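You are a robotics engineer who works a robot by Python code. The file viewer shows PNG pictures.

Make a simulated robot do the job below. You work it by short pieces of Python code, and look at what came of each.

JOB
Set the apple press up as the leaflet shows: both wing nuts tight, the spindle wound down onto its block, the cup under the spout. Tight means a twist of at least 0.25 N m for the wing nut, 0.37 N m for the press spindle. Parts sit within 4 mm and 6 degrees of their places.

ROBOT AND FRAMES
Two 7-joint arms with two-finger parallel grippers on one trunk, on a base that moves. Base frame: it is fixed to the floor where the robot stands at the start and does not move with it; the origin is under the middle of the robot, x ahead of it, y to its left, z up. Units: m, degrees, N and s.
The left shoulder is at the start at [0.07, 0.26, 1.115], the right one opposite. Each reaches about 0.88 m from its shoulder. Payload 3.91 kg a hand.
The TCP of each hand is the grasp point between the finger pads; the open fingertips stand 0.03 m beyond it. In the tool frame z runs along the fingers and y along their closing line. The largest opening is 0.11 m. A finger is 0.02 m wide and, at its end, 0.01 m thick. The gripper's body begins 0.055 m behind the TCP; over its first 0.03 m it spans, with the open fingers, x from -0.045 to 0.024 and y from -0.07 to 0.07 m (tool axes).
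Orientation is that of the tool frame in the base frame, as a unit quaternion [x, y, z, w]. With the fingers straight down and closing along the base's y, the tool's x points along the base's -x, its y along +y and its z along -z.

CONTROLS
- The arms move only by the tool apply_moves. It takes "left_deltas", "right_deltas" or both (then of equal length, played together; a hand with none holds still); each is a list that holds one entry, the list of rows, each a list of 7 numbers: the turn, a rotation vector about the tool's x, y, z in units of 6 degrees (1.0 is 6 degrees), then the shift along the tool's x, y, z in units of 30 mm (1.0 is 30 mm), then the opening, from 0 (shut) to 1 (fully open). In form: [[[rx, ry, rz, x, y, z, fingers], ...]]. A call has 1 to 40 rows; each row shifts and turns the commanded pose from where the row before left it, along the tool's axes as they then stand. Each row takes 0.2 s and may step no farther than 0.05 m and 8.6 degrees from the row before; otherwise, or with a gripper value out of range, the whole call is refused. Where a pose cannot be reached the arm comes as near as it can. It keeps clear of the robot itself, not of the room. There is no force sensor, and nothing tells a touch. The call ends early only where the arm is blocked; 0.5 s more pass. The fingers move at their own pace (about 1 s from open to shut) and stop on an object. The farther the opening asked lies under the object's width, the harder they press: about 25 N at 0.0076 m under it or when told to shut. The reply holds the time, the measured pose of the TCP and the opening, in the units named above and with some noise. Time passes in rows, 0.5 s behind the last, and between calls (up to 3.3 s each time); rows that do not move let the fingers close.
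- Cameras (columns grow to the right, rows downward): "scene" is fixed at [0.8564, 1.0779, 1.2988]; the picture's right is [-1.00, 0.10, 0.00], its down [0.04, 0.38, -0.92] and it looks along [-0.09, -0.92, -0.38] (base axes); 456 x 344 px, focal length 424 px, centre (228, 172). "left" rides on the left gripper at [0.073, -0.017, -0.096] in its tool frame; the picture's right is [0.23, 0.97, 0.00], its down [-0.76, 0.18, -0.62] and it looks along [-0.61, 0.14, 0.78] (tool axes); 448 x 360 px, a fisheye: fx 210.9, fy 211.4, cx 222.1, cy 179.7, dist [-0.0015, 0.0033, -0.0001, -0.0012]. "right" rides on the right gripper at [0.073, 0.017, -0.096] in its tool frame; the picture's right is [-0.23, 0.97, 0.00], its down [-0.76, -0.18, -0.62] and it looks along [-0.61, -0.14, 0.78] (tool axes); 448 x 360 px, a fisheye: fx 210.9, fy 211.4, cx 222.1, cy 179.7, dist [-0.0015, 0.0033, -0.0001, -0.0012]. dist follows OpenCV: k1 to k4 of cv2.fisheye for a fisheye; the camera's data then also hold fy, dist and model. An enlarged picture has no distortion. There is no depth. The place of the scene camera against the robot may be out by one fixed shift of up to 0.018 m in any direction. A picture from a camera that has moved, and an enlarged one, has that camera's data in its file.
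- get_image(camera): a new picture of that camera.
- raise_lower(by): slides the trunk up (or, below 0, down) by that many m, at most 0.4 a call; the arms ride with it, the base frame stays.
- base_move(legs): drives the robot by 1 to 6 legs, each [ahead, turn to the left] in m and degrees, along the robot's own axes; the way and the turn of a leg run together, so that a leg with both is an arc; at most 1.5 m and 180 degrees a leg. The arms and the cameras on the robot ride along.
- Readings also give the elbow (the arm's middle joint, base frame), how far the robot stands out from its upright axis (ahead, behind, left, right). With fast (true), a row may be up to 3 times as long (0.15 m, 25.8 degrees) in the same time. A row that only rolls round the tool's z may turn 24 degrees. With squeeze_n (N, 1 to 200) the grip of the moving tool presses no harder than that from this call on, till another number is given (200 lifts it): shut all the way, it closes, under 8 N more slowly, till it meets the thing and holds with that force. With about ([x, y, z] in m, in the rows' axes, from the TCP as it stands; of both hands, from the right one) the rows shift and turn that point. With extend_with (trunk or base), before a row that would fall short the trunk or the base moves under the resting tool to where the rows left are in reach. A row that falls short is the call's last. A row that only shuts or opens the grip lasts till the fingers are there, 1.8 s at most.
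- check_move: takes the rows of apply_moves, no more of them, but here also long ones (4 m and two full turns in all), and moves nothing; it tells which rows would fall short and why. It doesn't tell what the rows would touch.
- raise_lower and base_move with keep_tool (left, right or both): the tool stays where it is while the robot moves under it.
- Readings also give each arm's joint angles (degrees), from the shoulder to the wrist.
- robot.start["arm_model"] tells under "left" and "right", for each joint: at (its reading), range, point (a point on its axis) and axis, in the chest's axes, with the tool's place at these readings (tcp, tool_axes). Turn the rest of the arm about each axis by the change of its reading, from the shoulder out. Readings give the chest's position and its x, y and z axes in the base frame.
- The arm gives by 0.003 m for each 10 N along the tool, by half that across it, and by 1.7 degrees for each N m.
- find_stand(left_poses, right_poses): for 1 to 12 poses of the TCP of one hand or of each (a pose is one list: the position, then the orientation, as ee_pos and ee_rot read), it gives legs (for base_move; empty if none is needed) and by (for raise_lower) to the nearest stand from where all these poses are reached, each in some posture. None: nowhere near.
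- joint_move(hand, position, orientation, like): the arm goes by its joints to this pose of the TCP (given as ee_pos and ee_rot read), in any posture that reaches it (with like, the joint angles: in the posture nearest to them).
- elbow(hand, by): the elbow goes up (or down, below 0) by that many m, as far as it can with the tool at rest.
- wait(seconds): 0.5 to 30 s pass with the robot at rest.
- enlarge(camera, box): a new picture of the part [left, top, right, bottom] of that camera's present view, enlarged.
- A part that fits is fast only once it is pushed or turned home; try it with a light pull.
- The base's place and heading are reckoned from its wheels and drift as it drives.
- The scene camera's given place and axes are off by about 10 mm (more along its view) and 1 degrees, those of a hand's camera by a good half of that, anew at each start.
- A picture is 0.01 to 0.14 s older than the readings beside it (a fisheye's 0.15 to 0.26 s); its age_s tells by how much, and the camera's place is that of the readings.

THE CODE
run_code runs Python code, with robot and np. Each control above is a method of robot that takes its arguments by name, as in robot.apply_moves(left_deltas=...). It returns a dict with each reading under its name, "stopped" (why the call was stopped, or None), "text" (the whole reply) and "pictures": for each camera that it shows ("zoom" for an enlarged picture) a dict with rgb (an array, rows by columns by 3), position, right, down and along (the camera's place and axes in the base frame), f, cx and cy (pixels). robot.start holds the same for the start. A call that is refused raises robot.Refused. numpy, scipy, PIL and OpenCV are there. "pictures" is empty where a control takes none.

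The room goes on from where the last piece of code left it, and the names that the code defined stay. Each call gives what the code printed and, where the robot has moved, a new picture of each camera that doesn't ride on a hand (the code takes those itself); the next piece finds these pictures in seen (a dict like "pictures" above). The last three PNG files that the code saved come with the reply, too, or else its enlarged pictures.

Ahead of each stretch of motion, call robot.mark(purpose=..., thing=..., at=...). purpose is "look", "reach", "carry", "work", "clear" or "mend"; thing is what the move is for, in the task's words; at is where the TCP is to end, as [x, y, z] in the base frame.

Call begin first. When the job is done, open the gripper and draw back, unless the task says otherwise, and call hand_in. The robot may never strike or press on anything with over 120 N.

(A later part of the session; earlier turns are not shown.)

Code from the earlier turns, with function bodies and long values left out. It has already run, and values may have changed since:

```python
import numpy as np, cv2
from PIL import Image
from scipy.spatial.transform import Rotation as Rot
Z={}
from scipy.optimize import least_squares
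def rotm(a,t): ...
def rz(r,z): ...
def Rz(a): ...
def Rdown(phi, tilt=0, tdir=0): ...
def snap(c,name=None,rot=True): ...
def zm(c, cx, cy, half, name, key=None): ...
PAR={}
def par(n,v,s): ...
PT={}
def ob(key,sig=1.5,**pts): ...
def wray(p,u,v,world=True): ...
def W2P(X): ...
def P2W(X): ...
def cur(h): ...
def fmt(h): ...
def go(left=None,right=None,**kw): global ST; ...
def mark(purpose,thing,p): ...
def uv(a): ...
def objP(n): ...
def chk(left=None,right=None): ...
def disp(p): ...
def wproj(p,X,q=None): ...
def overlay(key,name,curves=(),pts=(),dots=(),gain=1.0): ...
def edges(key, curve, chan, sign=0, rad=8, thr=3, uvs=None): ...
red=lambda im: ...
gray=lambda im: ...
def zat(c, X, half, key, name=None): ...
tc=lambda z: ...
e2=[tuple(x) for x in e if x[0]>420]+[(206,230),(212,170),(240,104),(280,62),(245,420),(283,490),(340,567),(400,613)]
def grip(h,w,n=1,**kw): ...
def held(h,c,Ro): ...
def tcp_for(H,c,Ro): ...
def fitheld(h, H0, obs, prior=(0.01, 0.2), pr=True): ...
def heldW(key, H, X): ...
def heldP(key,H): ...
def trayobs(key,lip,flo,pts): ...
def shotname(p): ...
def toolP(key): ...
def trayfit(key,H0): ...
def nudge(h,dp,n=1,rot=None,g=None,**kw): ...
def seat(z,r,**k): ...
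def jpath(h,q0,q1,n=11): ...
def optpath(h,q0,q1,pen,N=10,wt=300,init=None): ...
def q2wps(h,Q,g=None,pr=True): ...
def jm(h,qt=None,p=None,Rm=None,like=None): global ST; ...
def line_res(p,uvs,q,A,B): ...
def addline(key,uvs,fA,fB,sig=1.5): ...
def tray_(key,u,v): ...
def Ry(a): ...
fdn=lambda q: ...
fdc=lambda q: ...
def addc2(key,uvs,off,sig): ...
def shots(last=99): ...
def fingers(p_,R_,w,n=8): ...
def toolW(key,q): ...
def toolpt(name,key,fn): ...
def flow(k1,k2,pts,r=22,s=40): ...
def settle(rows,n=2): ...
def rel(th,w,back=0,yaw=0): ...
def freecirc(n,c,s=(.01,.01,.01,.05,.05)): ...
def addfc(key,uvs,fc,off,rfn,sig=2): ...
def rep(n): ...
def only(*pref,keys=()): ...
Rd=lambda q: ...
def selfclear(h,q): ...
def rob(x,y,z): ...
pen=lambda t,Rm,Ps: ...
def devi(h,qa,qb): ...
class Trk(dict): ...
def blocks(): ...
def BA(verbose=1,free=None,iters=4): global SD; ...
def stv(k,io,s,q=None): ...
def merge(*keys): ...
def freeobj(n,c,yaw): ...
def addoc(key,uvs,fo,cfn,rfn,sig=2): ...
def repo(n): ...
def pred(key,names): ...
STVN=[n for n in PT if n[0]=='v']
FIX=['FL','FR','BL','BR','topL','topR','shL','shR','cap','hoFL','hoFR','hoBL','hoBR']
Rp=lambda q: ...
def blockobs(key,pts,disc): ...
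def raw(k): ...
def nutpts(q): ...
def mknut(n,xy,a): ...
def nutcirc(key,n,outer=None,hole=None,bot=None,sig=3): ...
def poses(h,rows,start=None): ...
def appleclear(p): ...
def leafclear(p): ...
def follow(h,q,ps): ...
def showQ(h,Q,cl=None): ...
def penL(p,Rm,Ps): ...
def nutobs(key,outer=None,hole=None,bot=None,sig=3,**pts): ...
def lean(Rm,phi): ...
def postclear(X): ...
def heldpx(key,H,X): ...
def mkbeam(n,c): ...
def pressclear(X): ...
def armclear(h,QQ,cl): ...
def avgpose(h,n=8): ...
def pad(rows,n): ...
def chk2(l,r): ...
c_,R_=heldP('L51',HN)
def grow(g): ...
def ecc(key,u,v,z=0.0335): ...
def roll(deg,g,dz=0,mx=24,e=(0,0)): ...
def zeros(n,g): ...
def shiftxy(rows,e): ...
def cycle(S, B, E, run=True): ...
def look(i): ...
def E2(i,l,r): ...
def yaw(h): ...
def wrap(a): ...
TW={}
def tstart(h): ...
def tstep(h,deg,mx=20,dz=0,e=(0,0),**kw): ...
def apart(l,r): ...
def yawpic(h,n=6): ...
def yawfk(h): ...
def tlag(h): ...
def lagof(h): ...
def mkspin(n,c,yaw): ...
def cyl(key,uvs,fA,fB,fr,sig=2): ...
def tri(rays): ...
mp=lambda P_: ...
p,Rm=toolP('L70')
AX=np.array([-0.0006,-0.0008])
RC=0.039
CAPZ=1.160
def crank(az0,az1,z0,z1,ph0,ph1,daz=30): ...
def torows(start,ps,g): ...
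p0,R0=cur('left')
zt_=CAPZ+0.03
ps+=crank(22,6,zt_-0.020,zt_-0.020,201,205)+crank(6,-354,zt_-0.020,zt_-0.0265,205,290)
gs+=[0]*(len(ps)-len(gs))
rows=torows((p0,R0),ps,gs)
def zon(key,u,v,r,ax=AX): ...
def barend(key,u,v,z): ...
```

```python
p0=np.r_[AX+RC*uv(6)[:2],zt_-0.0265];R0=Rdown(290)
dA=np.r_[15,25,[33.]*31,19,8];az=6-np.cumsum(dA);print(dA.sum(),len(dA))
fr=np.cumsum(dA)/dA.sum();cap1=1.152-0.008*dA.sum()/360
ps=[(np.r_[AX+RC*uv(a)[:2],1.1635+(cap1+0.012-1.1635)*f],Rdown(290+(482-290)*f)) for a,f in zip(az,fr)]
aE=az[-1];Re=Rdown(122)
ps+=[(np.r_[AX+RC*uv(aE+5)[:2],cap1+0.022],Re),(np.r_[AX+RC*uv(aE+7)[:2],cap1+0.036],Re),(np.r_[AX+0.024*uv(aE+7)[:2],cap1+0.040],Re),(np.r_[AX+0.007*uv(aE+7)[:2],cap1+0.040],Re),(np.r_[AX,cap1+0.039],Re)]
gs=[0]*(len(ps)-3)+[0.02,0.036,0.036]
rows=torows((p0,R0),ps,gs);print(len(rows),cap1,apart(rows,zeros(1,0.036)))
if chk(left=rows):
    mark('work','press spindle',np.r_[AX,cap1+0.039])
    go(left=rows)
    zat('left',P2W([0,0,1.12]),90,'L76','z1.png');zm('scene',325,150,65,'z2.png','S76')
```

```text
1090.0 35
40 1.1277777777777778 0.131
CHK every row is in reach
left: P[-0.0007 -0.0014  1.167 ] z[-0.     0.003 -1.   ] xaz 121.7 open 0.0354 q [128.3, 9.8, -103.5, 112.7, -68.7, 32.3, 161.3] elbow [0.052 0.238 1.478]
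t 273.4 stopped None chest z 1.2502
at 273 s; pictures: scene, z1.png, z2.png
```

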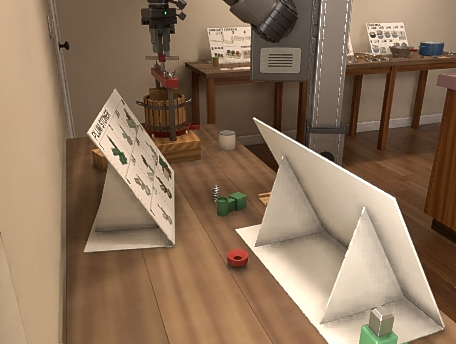

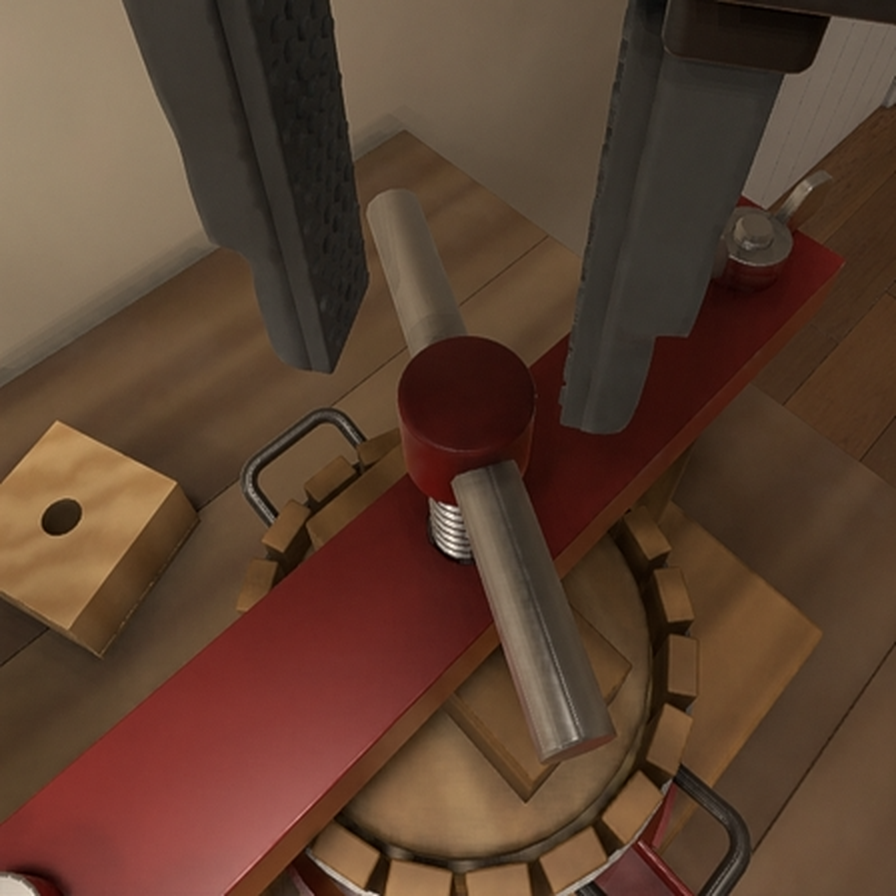

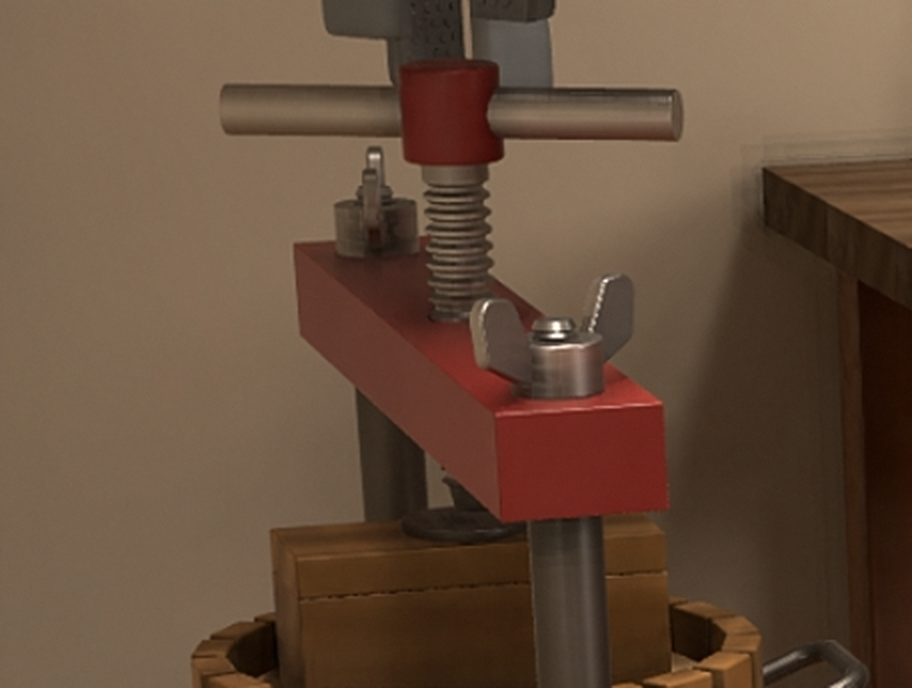

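```python
zb_=zon('S76',453,165,0.0118);print('cap bottom',zb_,'tip',zb_+0.0209-0.1043)
zm('scene',330,180,38,'a.png','S76d')
zat('left',P2W([0,0,1.12]),90,'L76b','z1.png')
print(np.abs(raw('L76b').resize((224,224)).convert('L').__array__().astype(float)-raw('L76').resize((224,224)).convert('L').__array__()).mean())
p,Rm=cur('left');zc_=p[2]-(zb_+0.0209)
def intool(key,u,v,z):
    o,d=tray_(key,u,v);return (o+d*(z-o[2])/d[2])[:2]
c_=intool('L76b',467,394,zc_);e1=intool('L76b',577,750,zc_+0.0103);e2=intool('L76b',392,203,zc_+0.0103)
print(zc_,np.round(c_*1000,1),np.round(e1*1000,1),np.round(e2*1000,1),'delta',-np.degrees(np.arctan2(*(e1-e2)[::-1])))
```

```text
cap bottom 1.1070889932109524 tip 1.0236889932109523
Traceback (most recent call last):
  File "code193", line 4, in <module>
    print(np.abs(raw('L76b').resize((224,224)).convert('L').__array__().astype(float)-raw('L76').resize((224,224)).convert('L').__array__()).mean())
                 ^^^^^^^^^^^^^^^^^^^^^^^^^^^^^^^^^^^^^^^^^^^^^^^^^^^^
AttributeError: 'Image' object has no attribute '__array__'
at 273 s; pictures: a.png, z1.png
```

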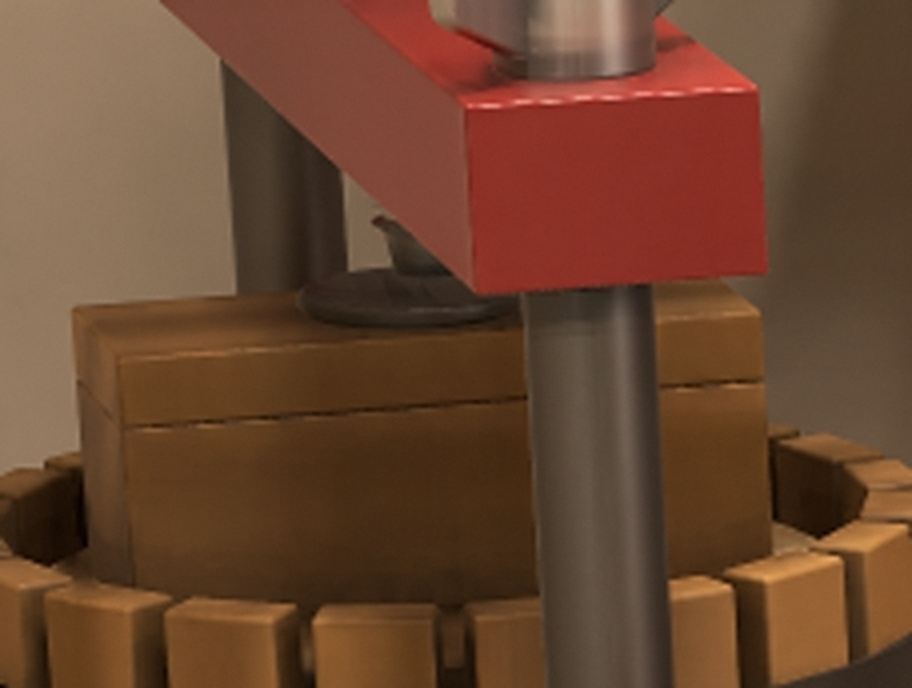

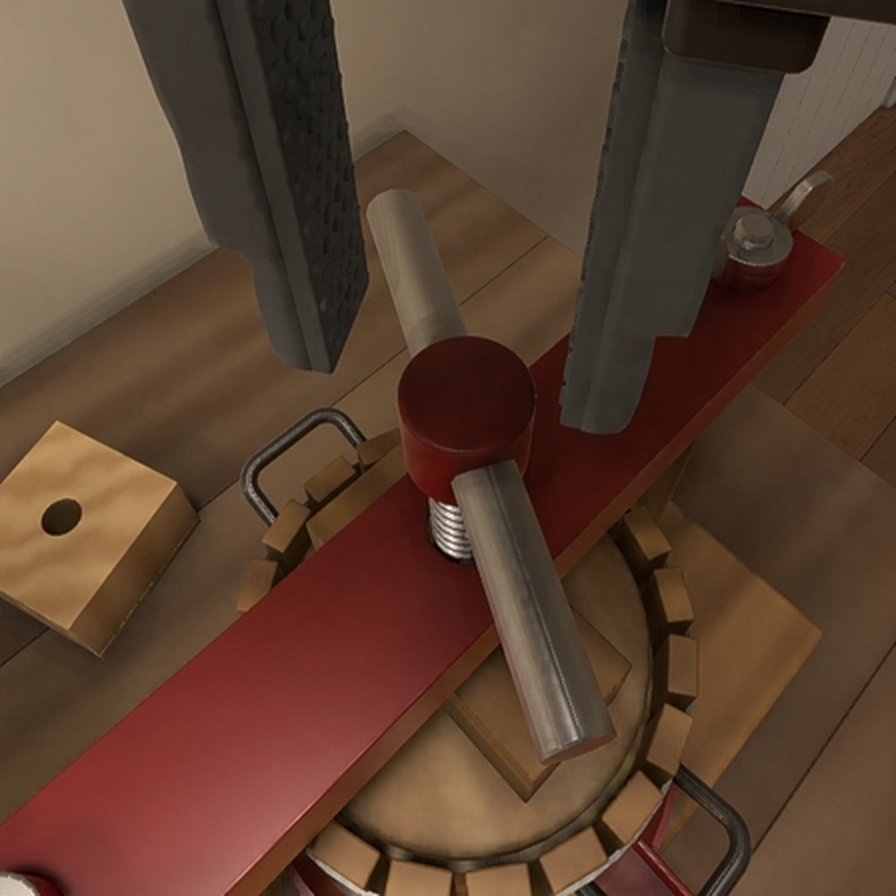

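```python
p,Rm=cur('left');zc_=p[2]-(zb_+0.0209)
def intool(key,u,v,z):
    o,d=tray_(key,u,v);return (o+d*(z-o[2])/d[2])[:2]
c_=intool('L76b',467,394,zc_);e1=intool('L76b',577,750,zc_+0.0103);e2=intool('L76b',392,203,zc_+0.0103)
print(zc_,np.round(c_*1000,1),np.round(e1*1000,1),np.round(e2*1000,1),'delta',-np.degrees(np.arctan2(*(e1-e2)[::-1])))
print('tip',zon('S76d',428,277,0.0045),'disc',zon('S76d',416,292,0.0,np.array([0.0016,-0.0009])))
print(yaw('left'),yawfk('left'),yawpic('left',1))
```

```text
0.039011006789047675 [ 2.6 -2.1] [ 49.7 -30. ] [-46.2  26.9] delta 30.678629326118045
tip 1.0238877768302286 disc 1.0210392562977135
121.68836215448265 121.79650397755263 [121.7638]
at 273 s; pictures: none, as the robot has not moved
```

```python
rows=[[0,0,-2.5/6,0.002/0.03,-0.002/0.03,0.005/0.03,0.036/0.11],[0,0,-2.5/6,0,0,0.013/0.03,0.036/0.11],[0,0,0,0,0,0.009/0.03,0.036/0.11]]+zeros(1,0.036)+grow(0)
mark('reach','press spindle',np.r_[AX,1.140])
go(left=rows)
zat('left',P2W([0,0,1.12]),70,'L77','a.png')
y0=np.mean([yaw('left'),yawfk('left'),yawpic('left',1)[0]]);print(y0)
TW['left']=dict(y=(y0+126.75)/2,s=0)
mark('work','press spindle',np.r_[AX,1.137])
tstep('left',120,20,dz=0.0026)
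zat('left',P2W([0,0,1.12]),70,'L78','z1.png');zm('scene',330,180,38,'z2.png','S78d')
```

```text
left: P[-0.0011  0.0001  1.1395] z[-0.001  0.006 -1.   ] xaz 126.9 open 0.0235 q [125.6, 9.3, -104.8, 114.6, -67.2, 28.5, 168.4] elbow [0.058 0.228 1.463]
t 275.1 stopped None chest z 1.2492
126.96491890822834
left: P[-0.0008 -0.0018  1.1381] z[ 0.004 -0.002 -1.   ] xaz 13.3 open 0.0629 q [130.2, 8.0, -111.6, 115.2, -58.8, 29.5, 56.3] elbow [0.042 0.229 1.486]
t 276.8 stopped None chest z 1.249
left turned 120 lag: pose 6.46  joints 6.60  picture 6.62
at 278 s; pictures: scene, a.png, z1.png, z2.png
```

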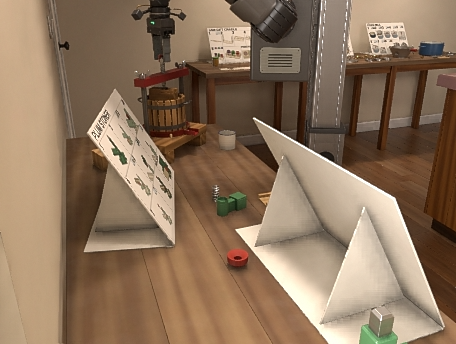

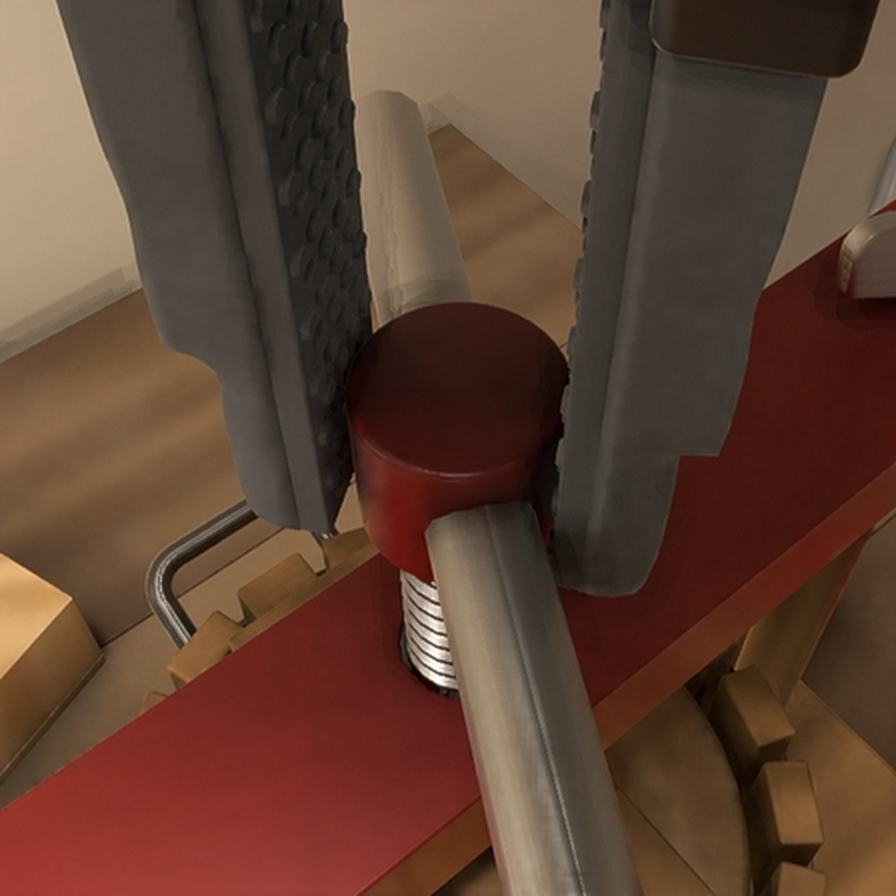

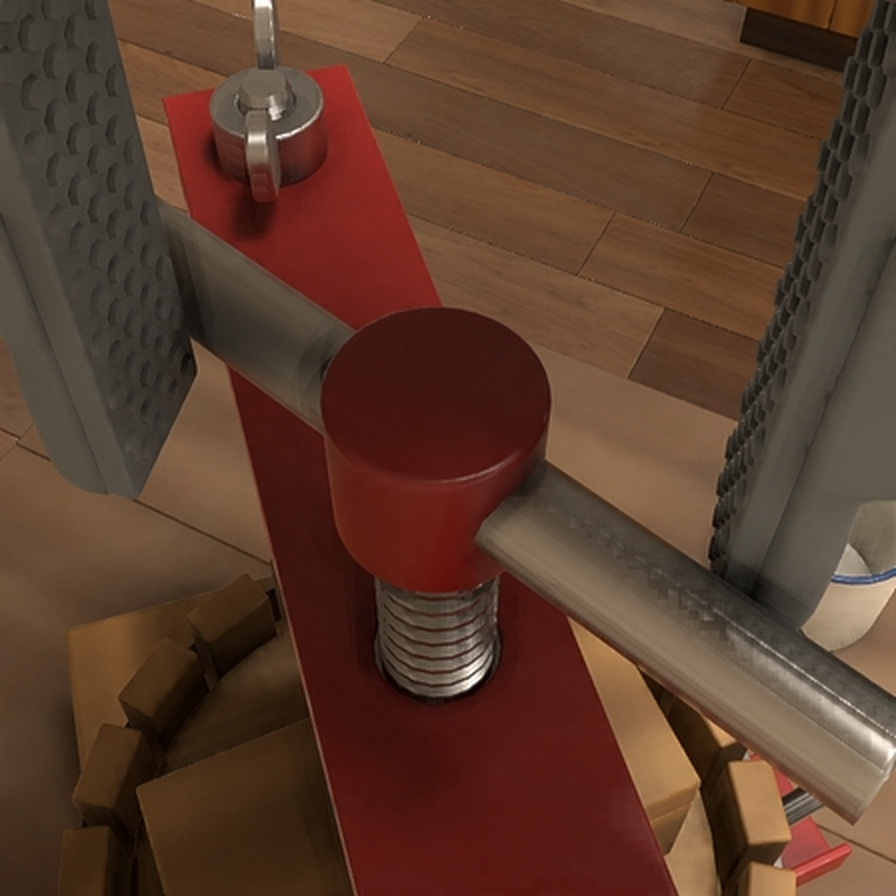

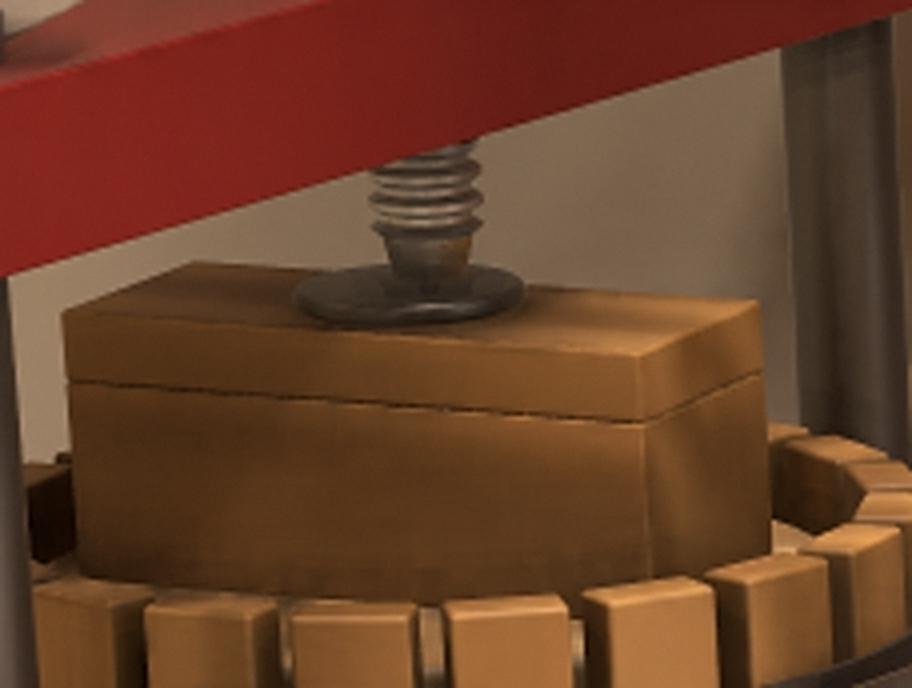

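```python
zm('scene',325,230,150,'a.png','S79');zm('scene',325,150,85,'z1.png','S79b');p=snap('right','z2.png')
print(fmt('left'))
```

```text
left: P[-0.0008 -0.0018  1.1381] z[ 0.004 -0.002 -1.   ] xaz 13.3 open 0.0629 q [130.2, 8.0, -111.6, 115.2, -58.8, 29.5, 56.3] elbow [0.042 0.229 1.486]
at 281 s; pictures: a.png, z1.png, z2.png
```

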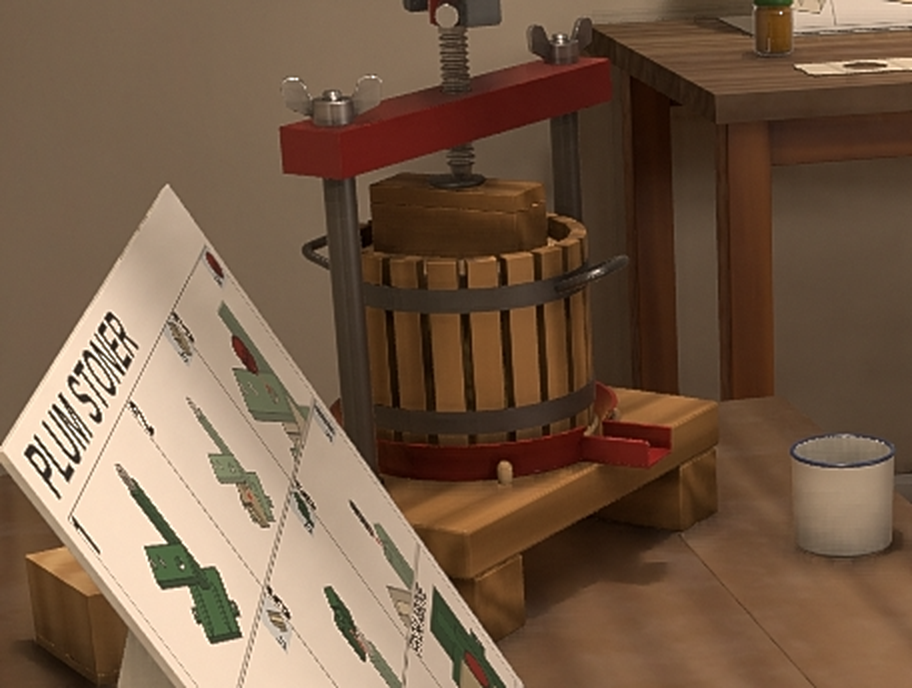

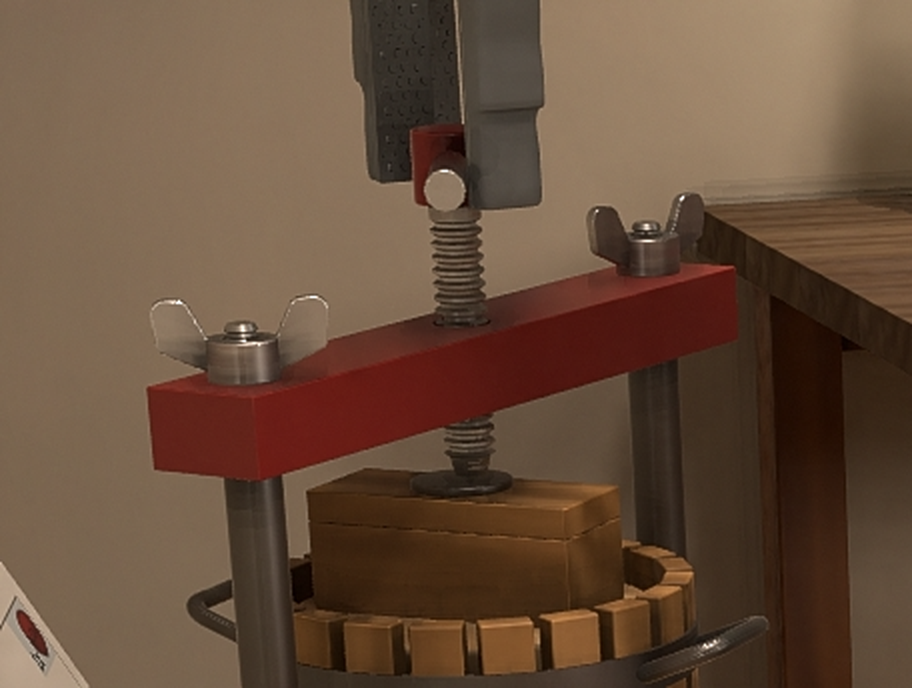

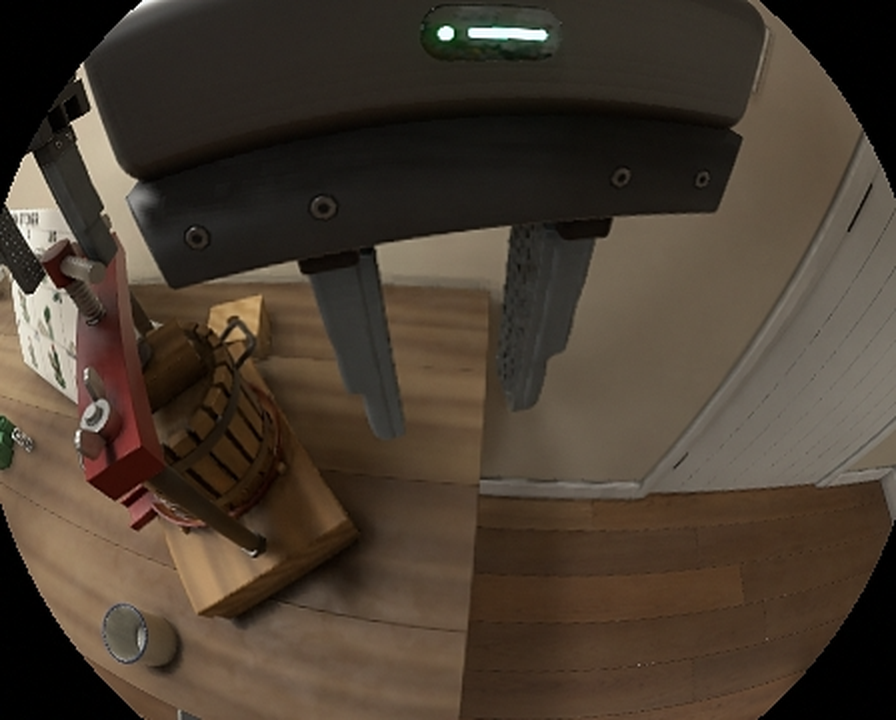

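```python
mark('mend','press spindle',np.r_[AX,1.138])
go(left=settle([[0,0,-7/6,0,0,0,0.08/0.11]]))
zm('scene',325,230,150,'a.png','S80');zm('scene',325,150,85,'z1.png','S80b');zat('left',P2W([0,0,1.05]),150,'L80','z2.png')
```

```text
left: P[-0.0026 -0.0013  1.1386] z[ 0.002 -0.002 -1.   ] xaz 13.7 open 0.0803 q [130.5, 7.9, -111.9, 115.7, -58.1, 29.3, 57.1] elbow [0.041 0.228 1.489]
t 281.6 stopped None chest z 1.2503
at 282 s; pictures: scene, a.png, z1.png, z2.png
```

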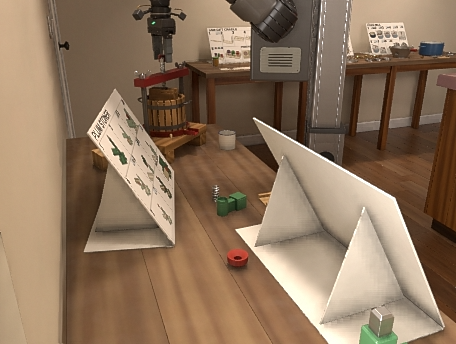

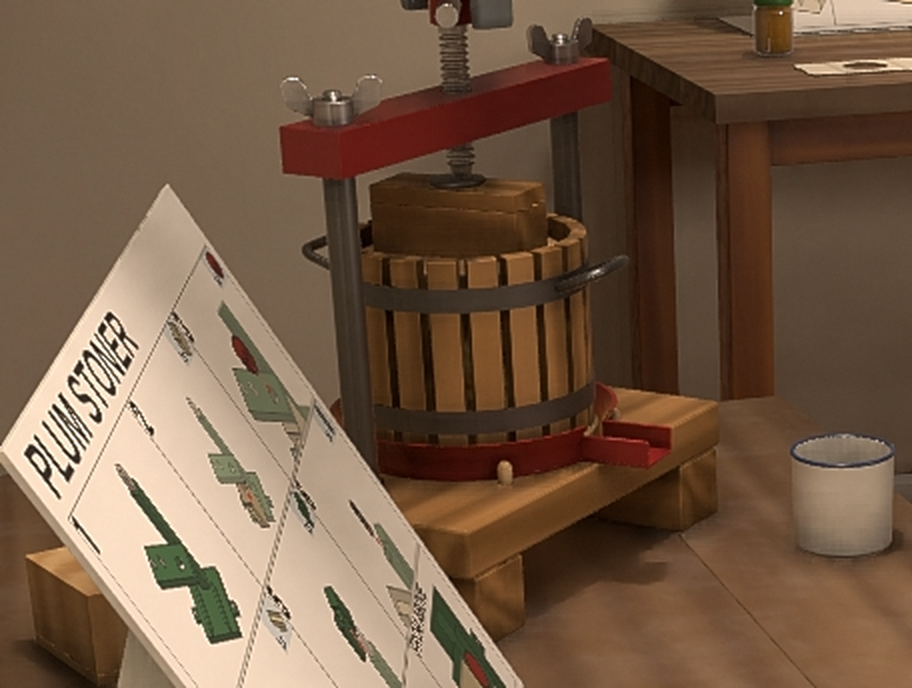

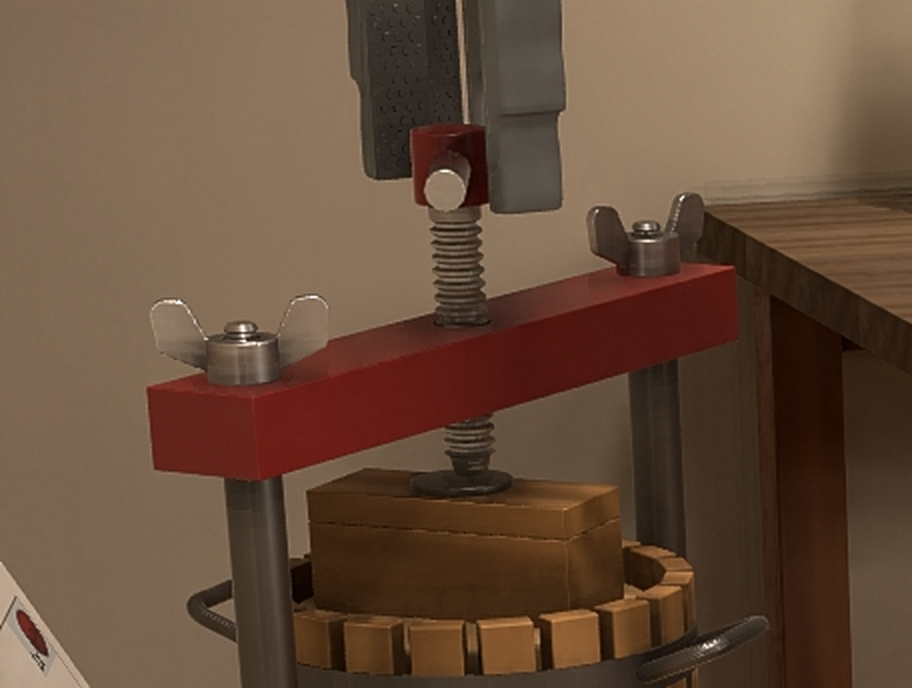

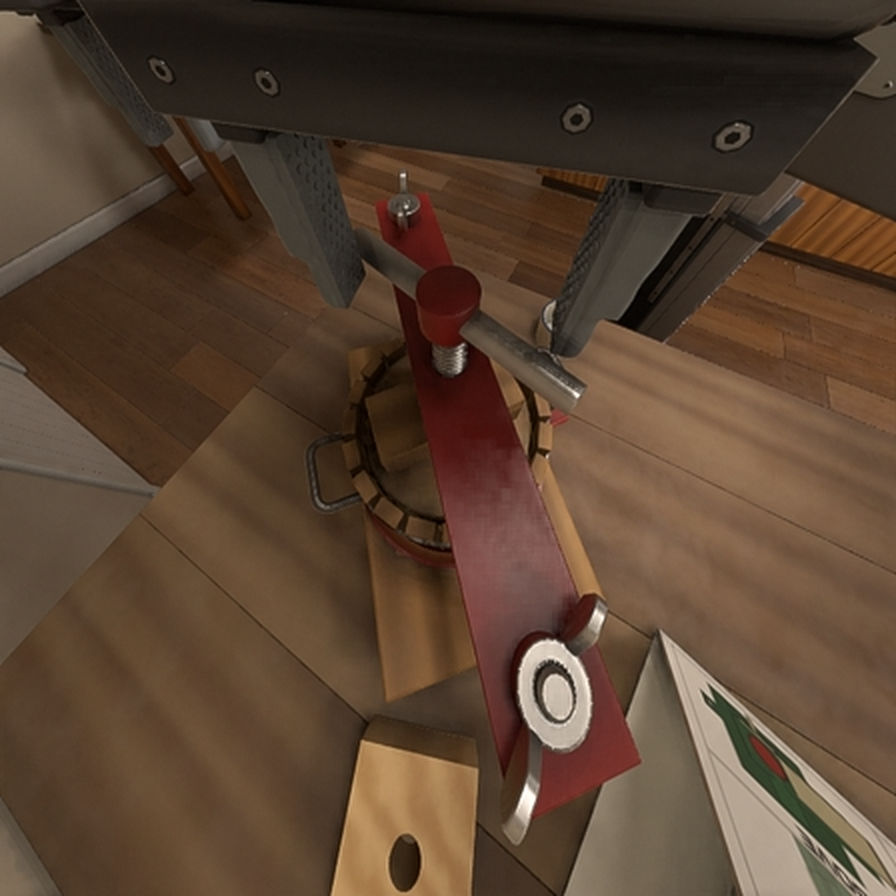

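```python
P0={k:W2P(PT[k](PAR)) for k in PT if k.startswith(('bp','v')) or k in FIX}
def fitpress(obs,x0,pr=True,M=None):
    M=M or P0
    def f(x):
        return np.concatenate([(wproj(Z[k],P2W(Rz(x[2])@np.array(M[n] if isinstance(n,str) else n)+[x[0]/1000,x[1]/1000,0]))[0]-uv_)/(1 if Z[k]['cam']=='scene' else 3) for k,n,uv_ in obs])
    s=least_squares(f,x0,loss='soft_l1',f_scale=2)
    if pr: print(np.round(s.x,1),'rms %.1f'%np.sqrt(np.mean(s.fun**2)),'sd',np.round(np.sqrt(np.diag(np.linalg.inv(s.jac.T@s.jac))),2))
    return s.x
O=lambda k,**p:[(k,n,v) for n,v in p.items()]
XP=fitpress(O('S80b',bpLtB=(148,387),bpLtF=(255,397),bpLbB=(154,469),bpLbF=(261,480),bpRtF=(734,266),bpRbF=(739,338),topL=(240,325),topR=(646,223))+O('S80',FR=(719,403),FL=(468,535))+O('L80',bpLtF=(640,763),bpRtB=(376,205),bpRtF=(427,193),BL=(386,699),BR=(348,352)),[0,0,-45])
zb=1.0212-0.0029;BK=dict(BL=(0.0449,0.0188,zb),FL=(-0.0449,0.0188,zb),FR=(-0.0449,-0.0188,zb),BR=(0.0449,-0.0188,zb))
print('block now');fitpress(O('S80b',BL=(306,491),FL=(564,511),FR=(617,485),BR=(368,468))+O('S78d',BL=(62,314),FL=(637,355),FR=(758,300),BR=(197,261))+O('L80',BR=(366,400)),[0,0,-45],M=BK)
print('block before');fitpress(O('S76d',BL=(118,357),FL=(762,310),BR=(72,307))+O('L71',FL=(540,893),FR=(671,728))+O('L70',FL=(531,858),FR=(655,697)),[0,0,0],M=BK)
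ax=XP[:2]/1000+(Rz(XP[2])@np.r_[AX,0])[:2]
print('cap bottom now',zon('S80b',452,208,0.0118,ax),'tip',zon('S78d',431,293,0.0045,ax),'disc',zon('S78d',408,290,0,ax))
zm('scene',330,180,38,'a.png','S80d');zm('scene',370,275,50,'z1.png','S80e')
```

```text
[  0.4  -0.5 -45.9] rms 1.0 sd [0.14 0.44 0.07]
block now
[  1.9  -4.4 -40. ] rms 1.4 sd [0.1  0.39 0.14]
block before
[ 1.8 -1.2 -0.6] rms 2.6 sd [0.12 0.37 0.27]
cap bottom now 1.1060694057033442 tip 1.0216896962757993 disc 1.0213295931497943
at 282 s; pictures: a.png, z1.png
```

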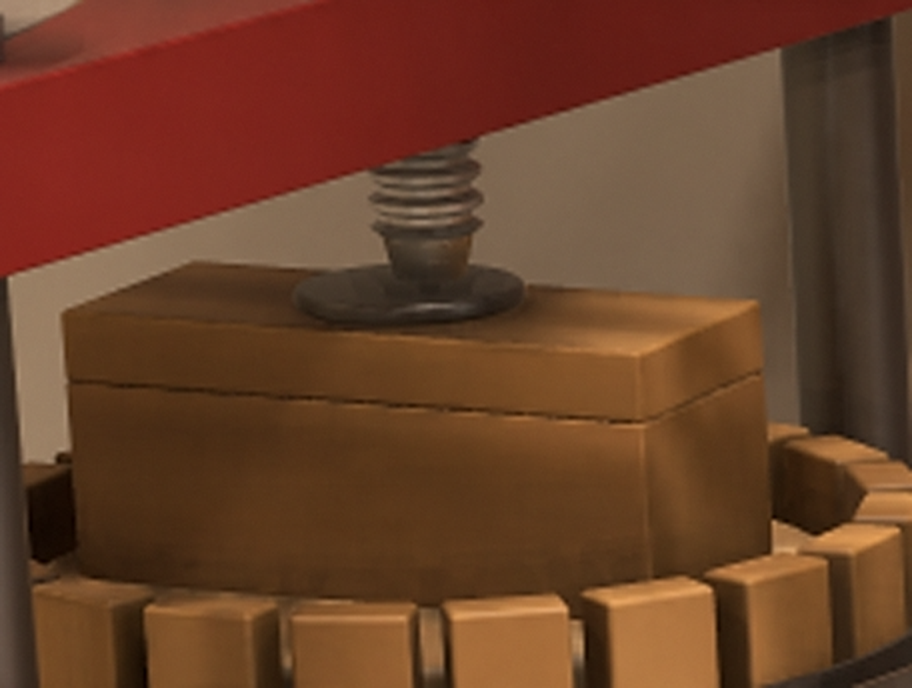

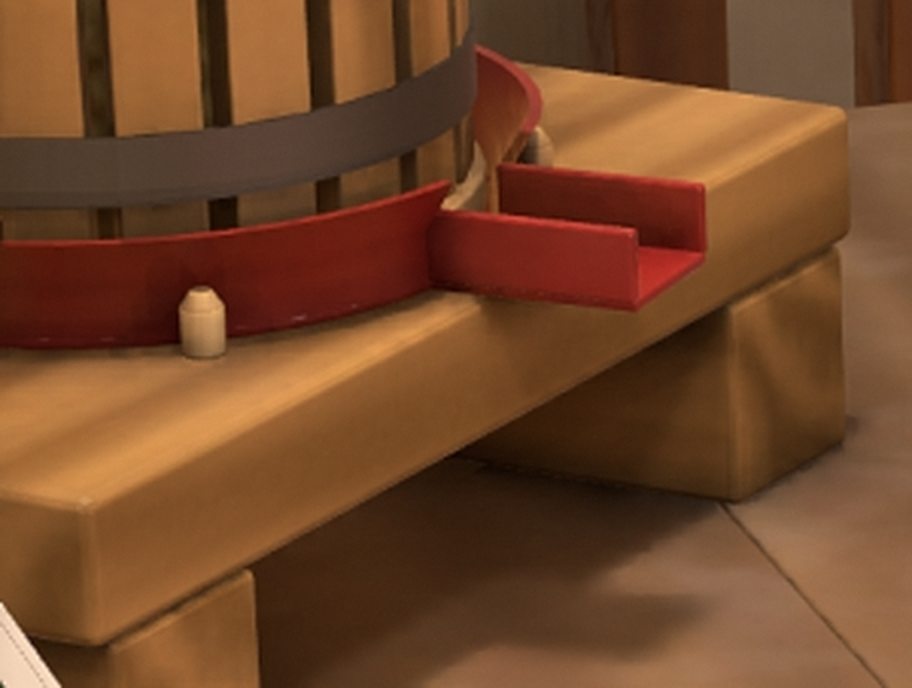

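```python
def enh(k,box,s=4,g=2.2):
    a=np.array(raw(k).crop(box)).astype(float);a=np.clip((a-10)*g,0,255).astype(np.uint8);im=Image.fromarray(a);return im.resize((im.width*s,im.height*s),Image.BICUBIC)
W=Image.new('RGB',(1080,1280));W.paste(enh('S76d',(280,180,550,340)),(0,0));W.paste(enh('S80d',(280,180,550,340)),(0,640));W.save('a.png')
zat('right',P2W([0,0,1.02]),35,'R80','z1.png');zat('left',P2W([0,0,1.0]),75,'L80b','z2.png')
```

```text
at 282 s; pictures: a.png, z1.png, z2.png
```

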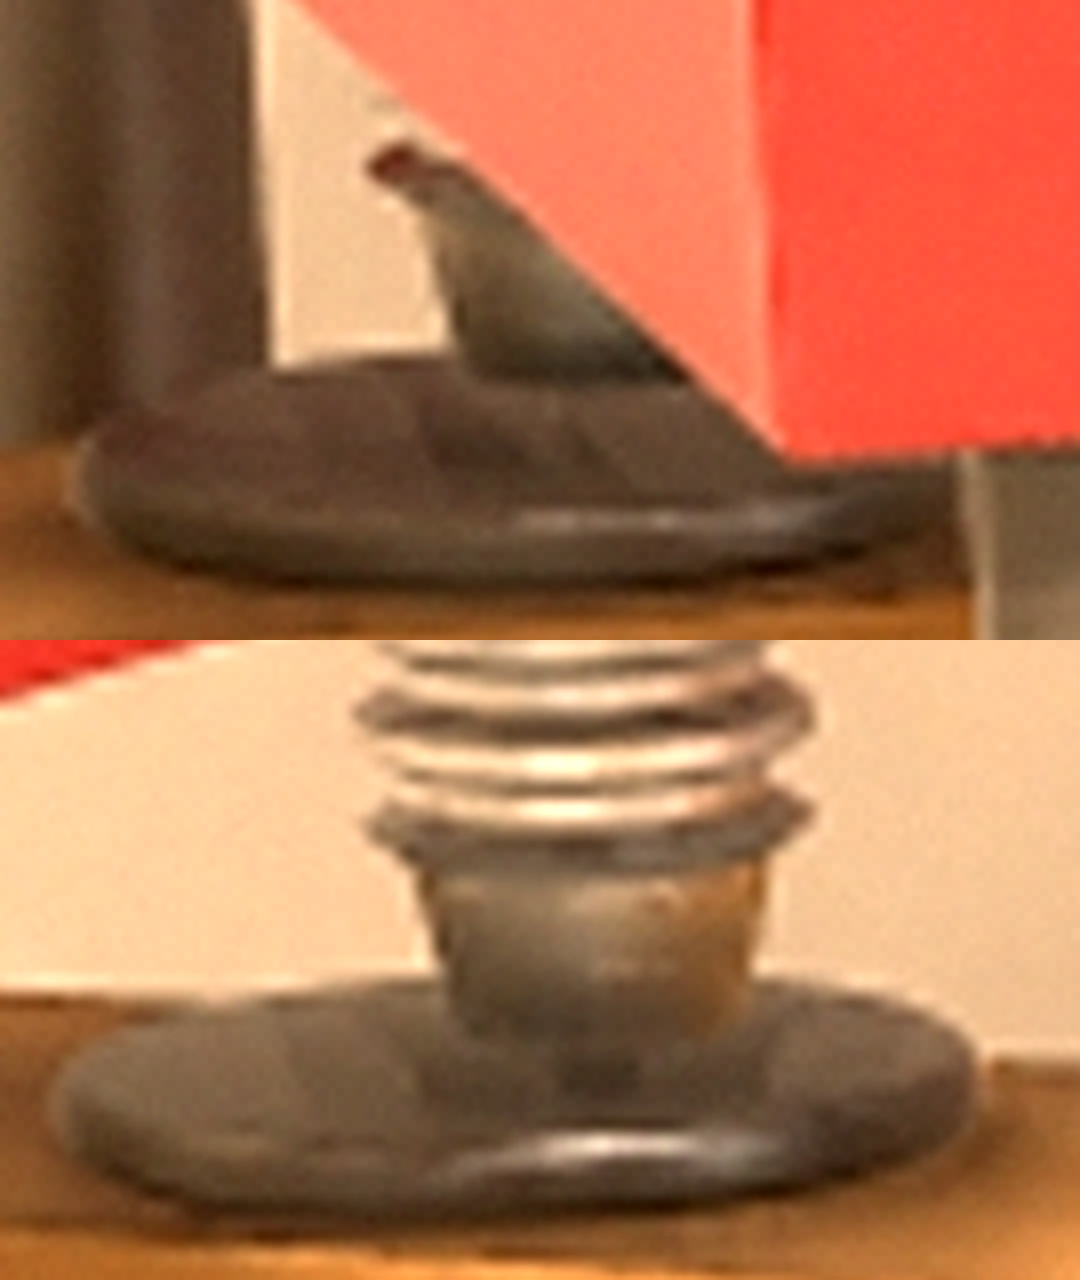

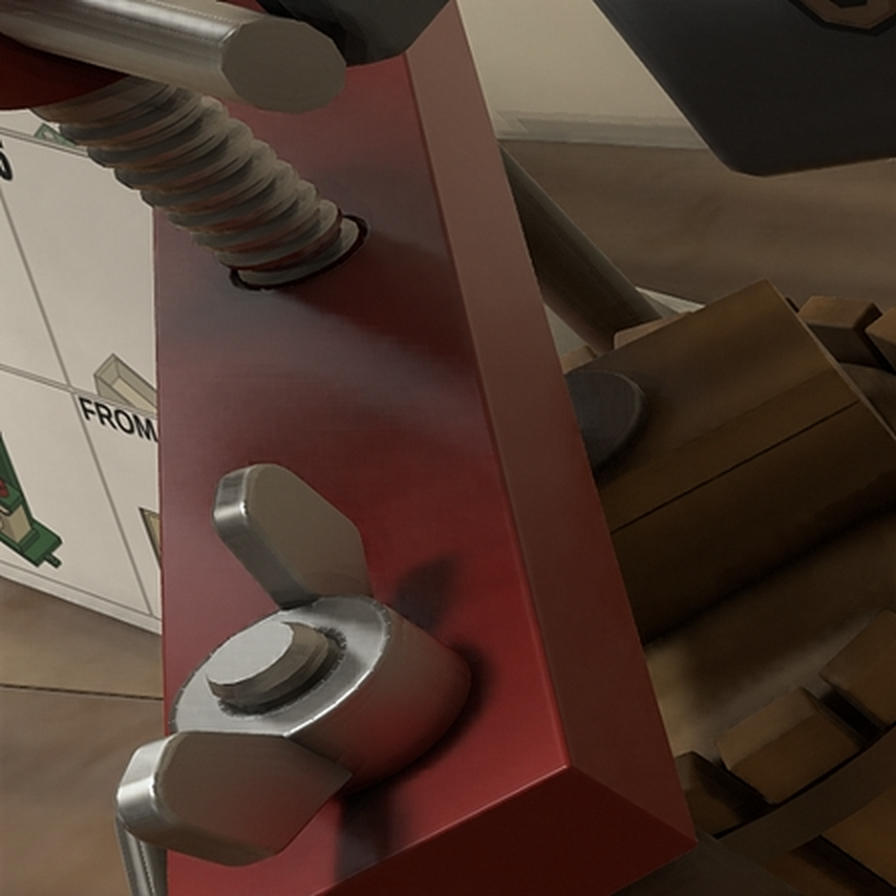

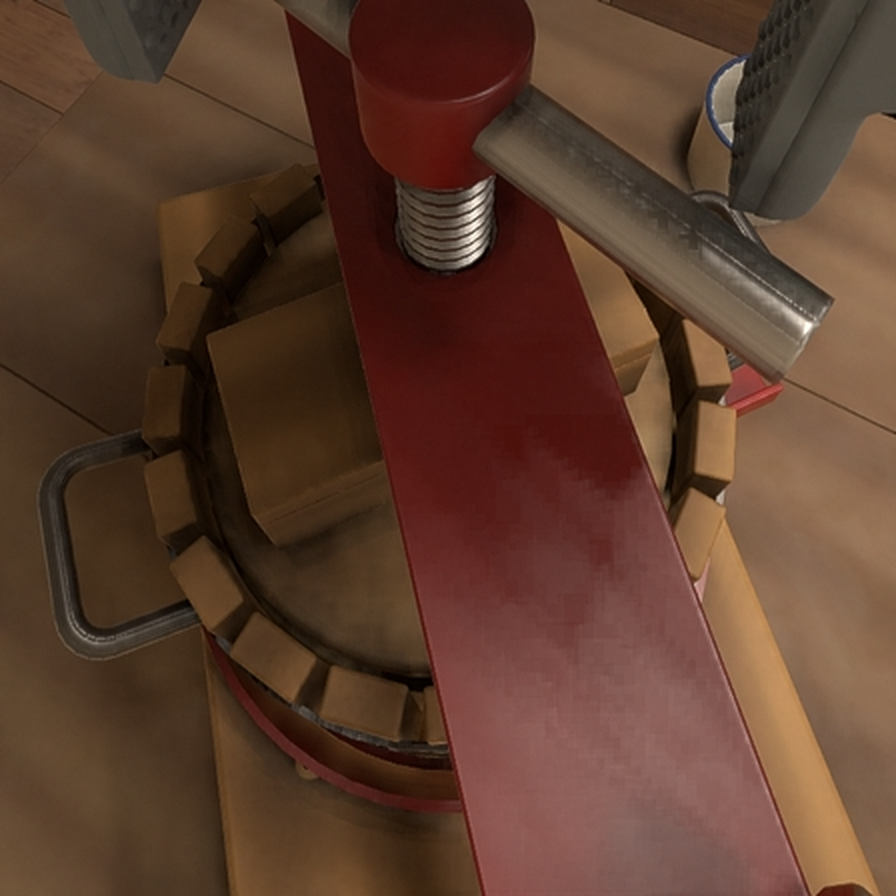

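```python
print([k for k in PT if not k.startswith(('v','n1','n2','bp','bq','sq','sh'))])
def mkrig(n,x0):
    par(n+'x',x0[0]/1000,0.01);par(n+'y',x0[1]/1000,0.01);par(n+'a',np.radians(x0[2]),0.2)
    def W_(X,q):
        Y=rotm([0,0,1],q[n+'a'])@np.array(X)+[q[n+'x'],q[n+'y'],0];return O_+A_W@Y
    return lambda X:(lambda q:W_(X(q) if callable(X) else X,q))
O_=P2W([0,0,0]);A_W=np.array([P2W(e)-O_ for e in np.eye(3)]).T
def reg(n,F,M):
    for k,X in M.items(): PT[n+k]=F(X)
def rg_(n): print(n,np.round([PAR[n+'x']*1000,PAR[n+'y']*1000,np.degrees(PAR[n+'a'])],1),'sd',np.round([SD[n+'x']*1000,SD[n+'y']*1000,np.degrees(SD[n+'a'])],2))
par('zblk',1.0183,0.002)
BKM={k:(lambda q,v=v:(v[0],v[1],q['zblk'])) for k,v in BK.items()}
Q1=mkrig('q1',XP);reg('q1',Q1,P0);K1=mkrig('k1',[1,-1,-41]);reg('k1',K1,BKM);K0=mkrig('k0',[1,-1,0]);reg('k0',K0,BKM)
def obn(key,n,sig,**p): ob(key,sig,**{n+k:v for k,v in p.items()})
obn('S80b','q1',1.5,bpLtB=(148,387),bpLtF=(255,397),bpLbB=(154,469),bpLbF=(261,480),bpRtF=(734,266),bpRbF=(739,338),topL=(240,325),topR=(646,223));obn('S80','q1',2,FR=(719,403),FL=(468,535))
obn('L80','q1',2,bpLtF=(640,763),bpRtB=(376,205),bpRtF=(427,193),BL=(386,699),BR=(348,352));obn('L80b','q1',3,BR=(159,205))
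addline('L80b',[(287,14),(345,285),(385,470),(430,680),(483,893)],PT['q1bpLtB'],PT['q1bpRtB'],2);addline('L80b',[(556,222),(620,390),(700,600),(806,893)],PT['q1bpLtF'],PT['q1bpRtF'],2)
obn('R80','q1',3,bpRtB=(568,766),bpRbB=(696,843),topR=(250,653),bphC=(299,253));addline('R80',[(406,52),(490,420)],PT['q1bpLtB'],PT['q1bpRtB'],3);addline('R80',[(155,210),(166,690)],PT['q1bpLtF'],PT['q1bpRtF'],3)
obn('S80b','k1',1.5,BL=(306,491),FL=(564,511),FR=(617,485),BR=(368,468));obn('S80d','k1',2.5,BL=(62,314),FL=(637,355),FR=(758,300),BR=(197,261))
obn('L80b','k1',2,BR=(206,338),BL=(250,513),FL=(657,337));obn('R80','k1',3,BR=(826,364),BL=(767,280))
addline('L80b',[(342,283)],PT['k1BR'],PT['k1FR'],2);addline('R80',[(598,487)],PT['k1BR'],PT['k1FR'],3);addline('R80',[(575,367)],PT['k1BL'],PT['k1FL'],3)
obn('S76d','k0',2.5,BL=(118,357),FL=(762,310),BR=(72,307));obn('S75d','k0',2.5,BL=(134,358),FL=(745,312),BR=(90,310));obn('L70','k0',2,FL=(531,858),FR=(655,697));obn('L45','k0',2,BR=(118,66),BL=(63,157))
BA();[rg_(n) for n in('q1','k1','k0')];print(PAR['zblk'])
for k in('L80b','S80d'): overlay(k,k[0]+'.png',pts=['q1'+n for n in STVN if n[-2]=='o'],gain=1.5)
```

```text
['FL', 'pinFL', 'FR', 'pinFR', 'BL', 'pinBL', 'BR', 'pinBR', 'topL', 'foL', 'fiL', 'topR', 'foR', 'fiR', 'h1', 'h2', 'h3', 'bmFL', 'bkFL', 'hoFL', 'hobFL', 'bmFR', 'bkFR', 'hoFR', 'hobFR', 'bmBL', 'bkBL', 'hoBL', 'hobBL', 'bmBR', 'bkBR', 'hoBR', 'hobBR', 'disc', 'cap', 'spL', 'spR', 'spLb', 'spRb', 's2L', 's2R', 's2Lb', 's2Rb', 'rest', 'fa', 'fb', 'fc', 'fd', 'fe', 'ff', 's3L', 's3R', 's3Lb', 's3Rb', 'hLF', 'hLB', 'hRF', 'hRB', 'peg', 'sv0o1', 'sv0o-1', 'sv0i1', 'sv0i-1', 'sv5o1', 'sv5o-1', 'sv5i1', 'sv5i-1', 'sv9i-1', 'sv9i1', 'sv10i-1', 'sv10i1', 'sv10o1', 'sv-3o-1', 'sv-3o1', 'sv-5o-1', 'sv-6o1', 'sv-6i1', 'sv-6o-1', 'sv7o-1',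 'sv7i-1', 'sv7i1', 'b20o1', 'b20i1', 'b20i-1', 'b21o1', 'b21i1', 'b21i-1', 'b22o1', 'b22o-1', 'b2-3o-1', 'b2-3o1', 'b2-2o-1', 'b27i-1', 'b28i-1', 'b28i1', 'b28o-1', 'b29i-1', 'b29i1', 'b29o-1', 'b29o1', 'b210i-1', 'b210i1', 'b210o1', 'b210o-1', 'b211i-1', 'b211i1', 'b211o1', 'b211o-1', 'b30o1', 'b30o-1', 'b30i1', 'b30i-1', 'b3-1o1', 'b3-1o-1', 'b3-6o-1', 'b3-6i1', 'b3-6o1', 'b3-7o1', 'b3-7o-1', 'b39i-1', 'b39i1', 'b39o-1', 'b310i-1', 'b310i1', 'b310o1', 'b38o-1', 'b38i-1', 'b34o1', 'b34o-1', 'b32o1', 'b32o-1', 'peg2']
L1base fiR [-3.8 -0.1]
R1base fiR [3.8 0.1]
R1base hobFR [0.5 5.1]
R21c bkBR [-4.7 -6. ]
L28n n1Eml [13.9 21. ]
L70 k0FL [  0.4 -15.3]
R70 bpRtF [-15.7   8.7]
L45 k0BR [-5.2  4.3]
L45 k0BL [  8.2 -14.3]
rms 0.77
q1 [  0.7  -0.3 -46. ] sd [0.78 1.02 0.11]
k1 [  2.4  -2.4 -39.9] sd [0.77 1.04 0.23]
k0 [2.4 0.3 0. ] sd [0.77 0.97 0.37]
1.0188096403710962
at 282 s; pictures: L.png, S.png
```

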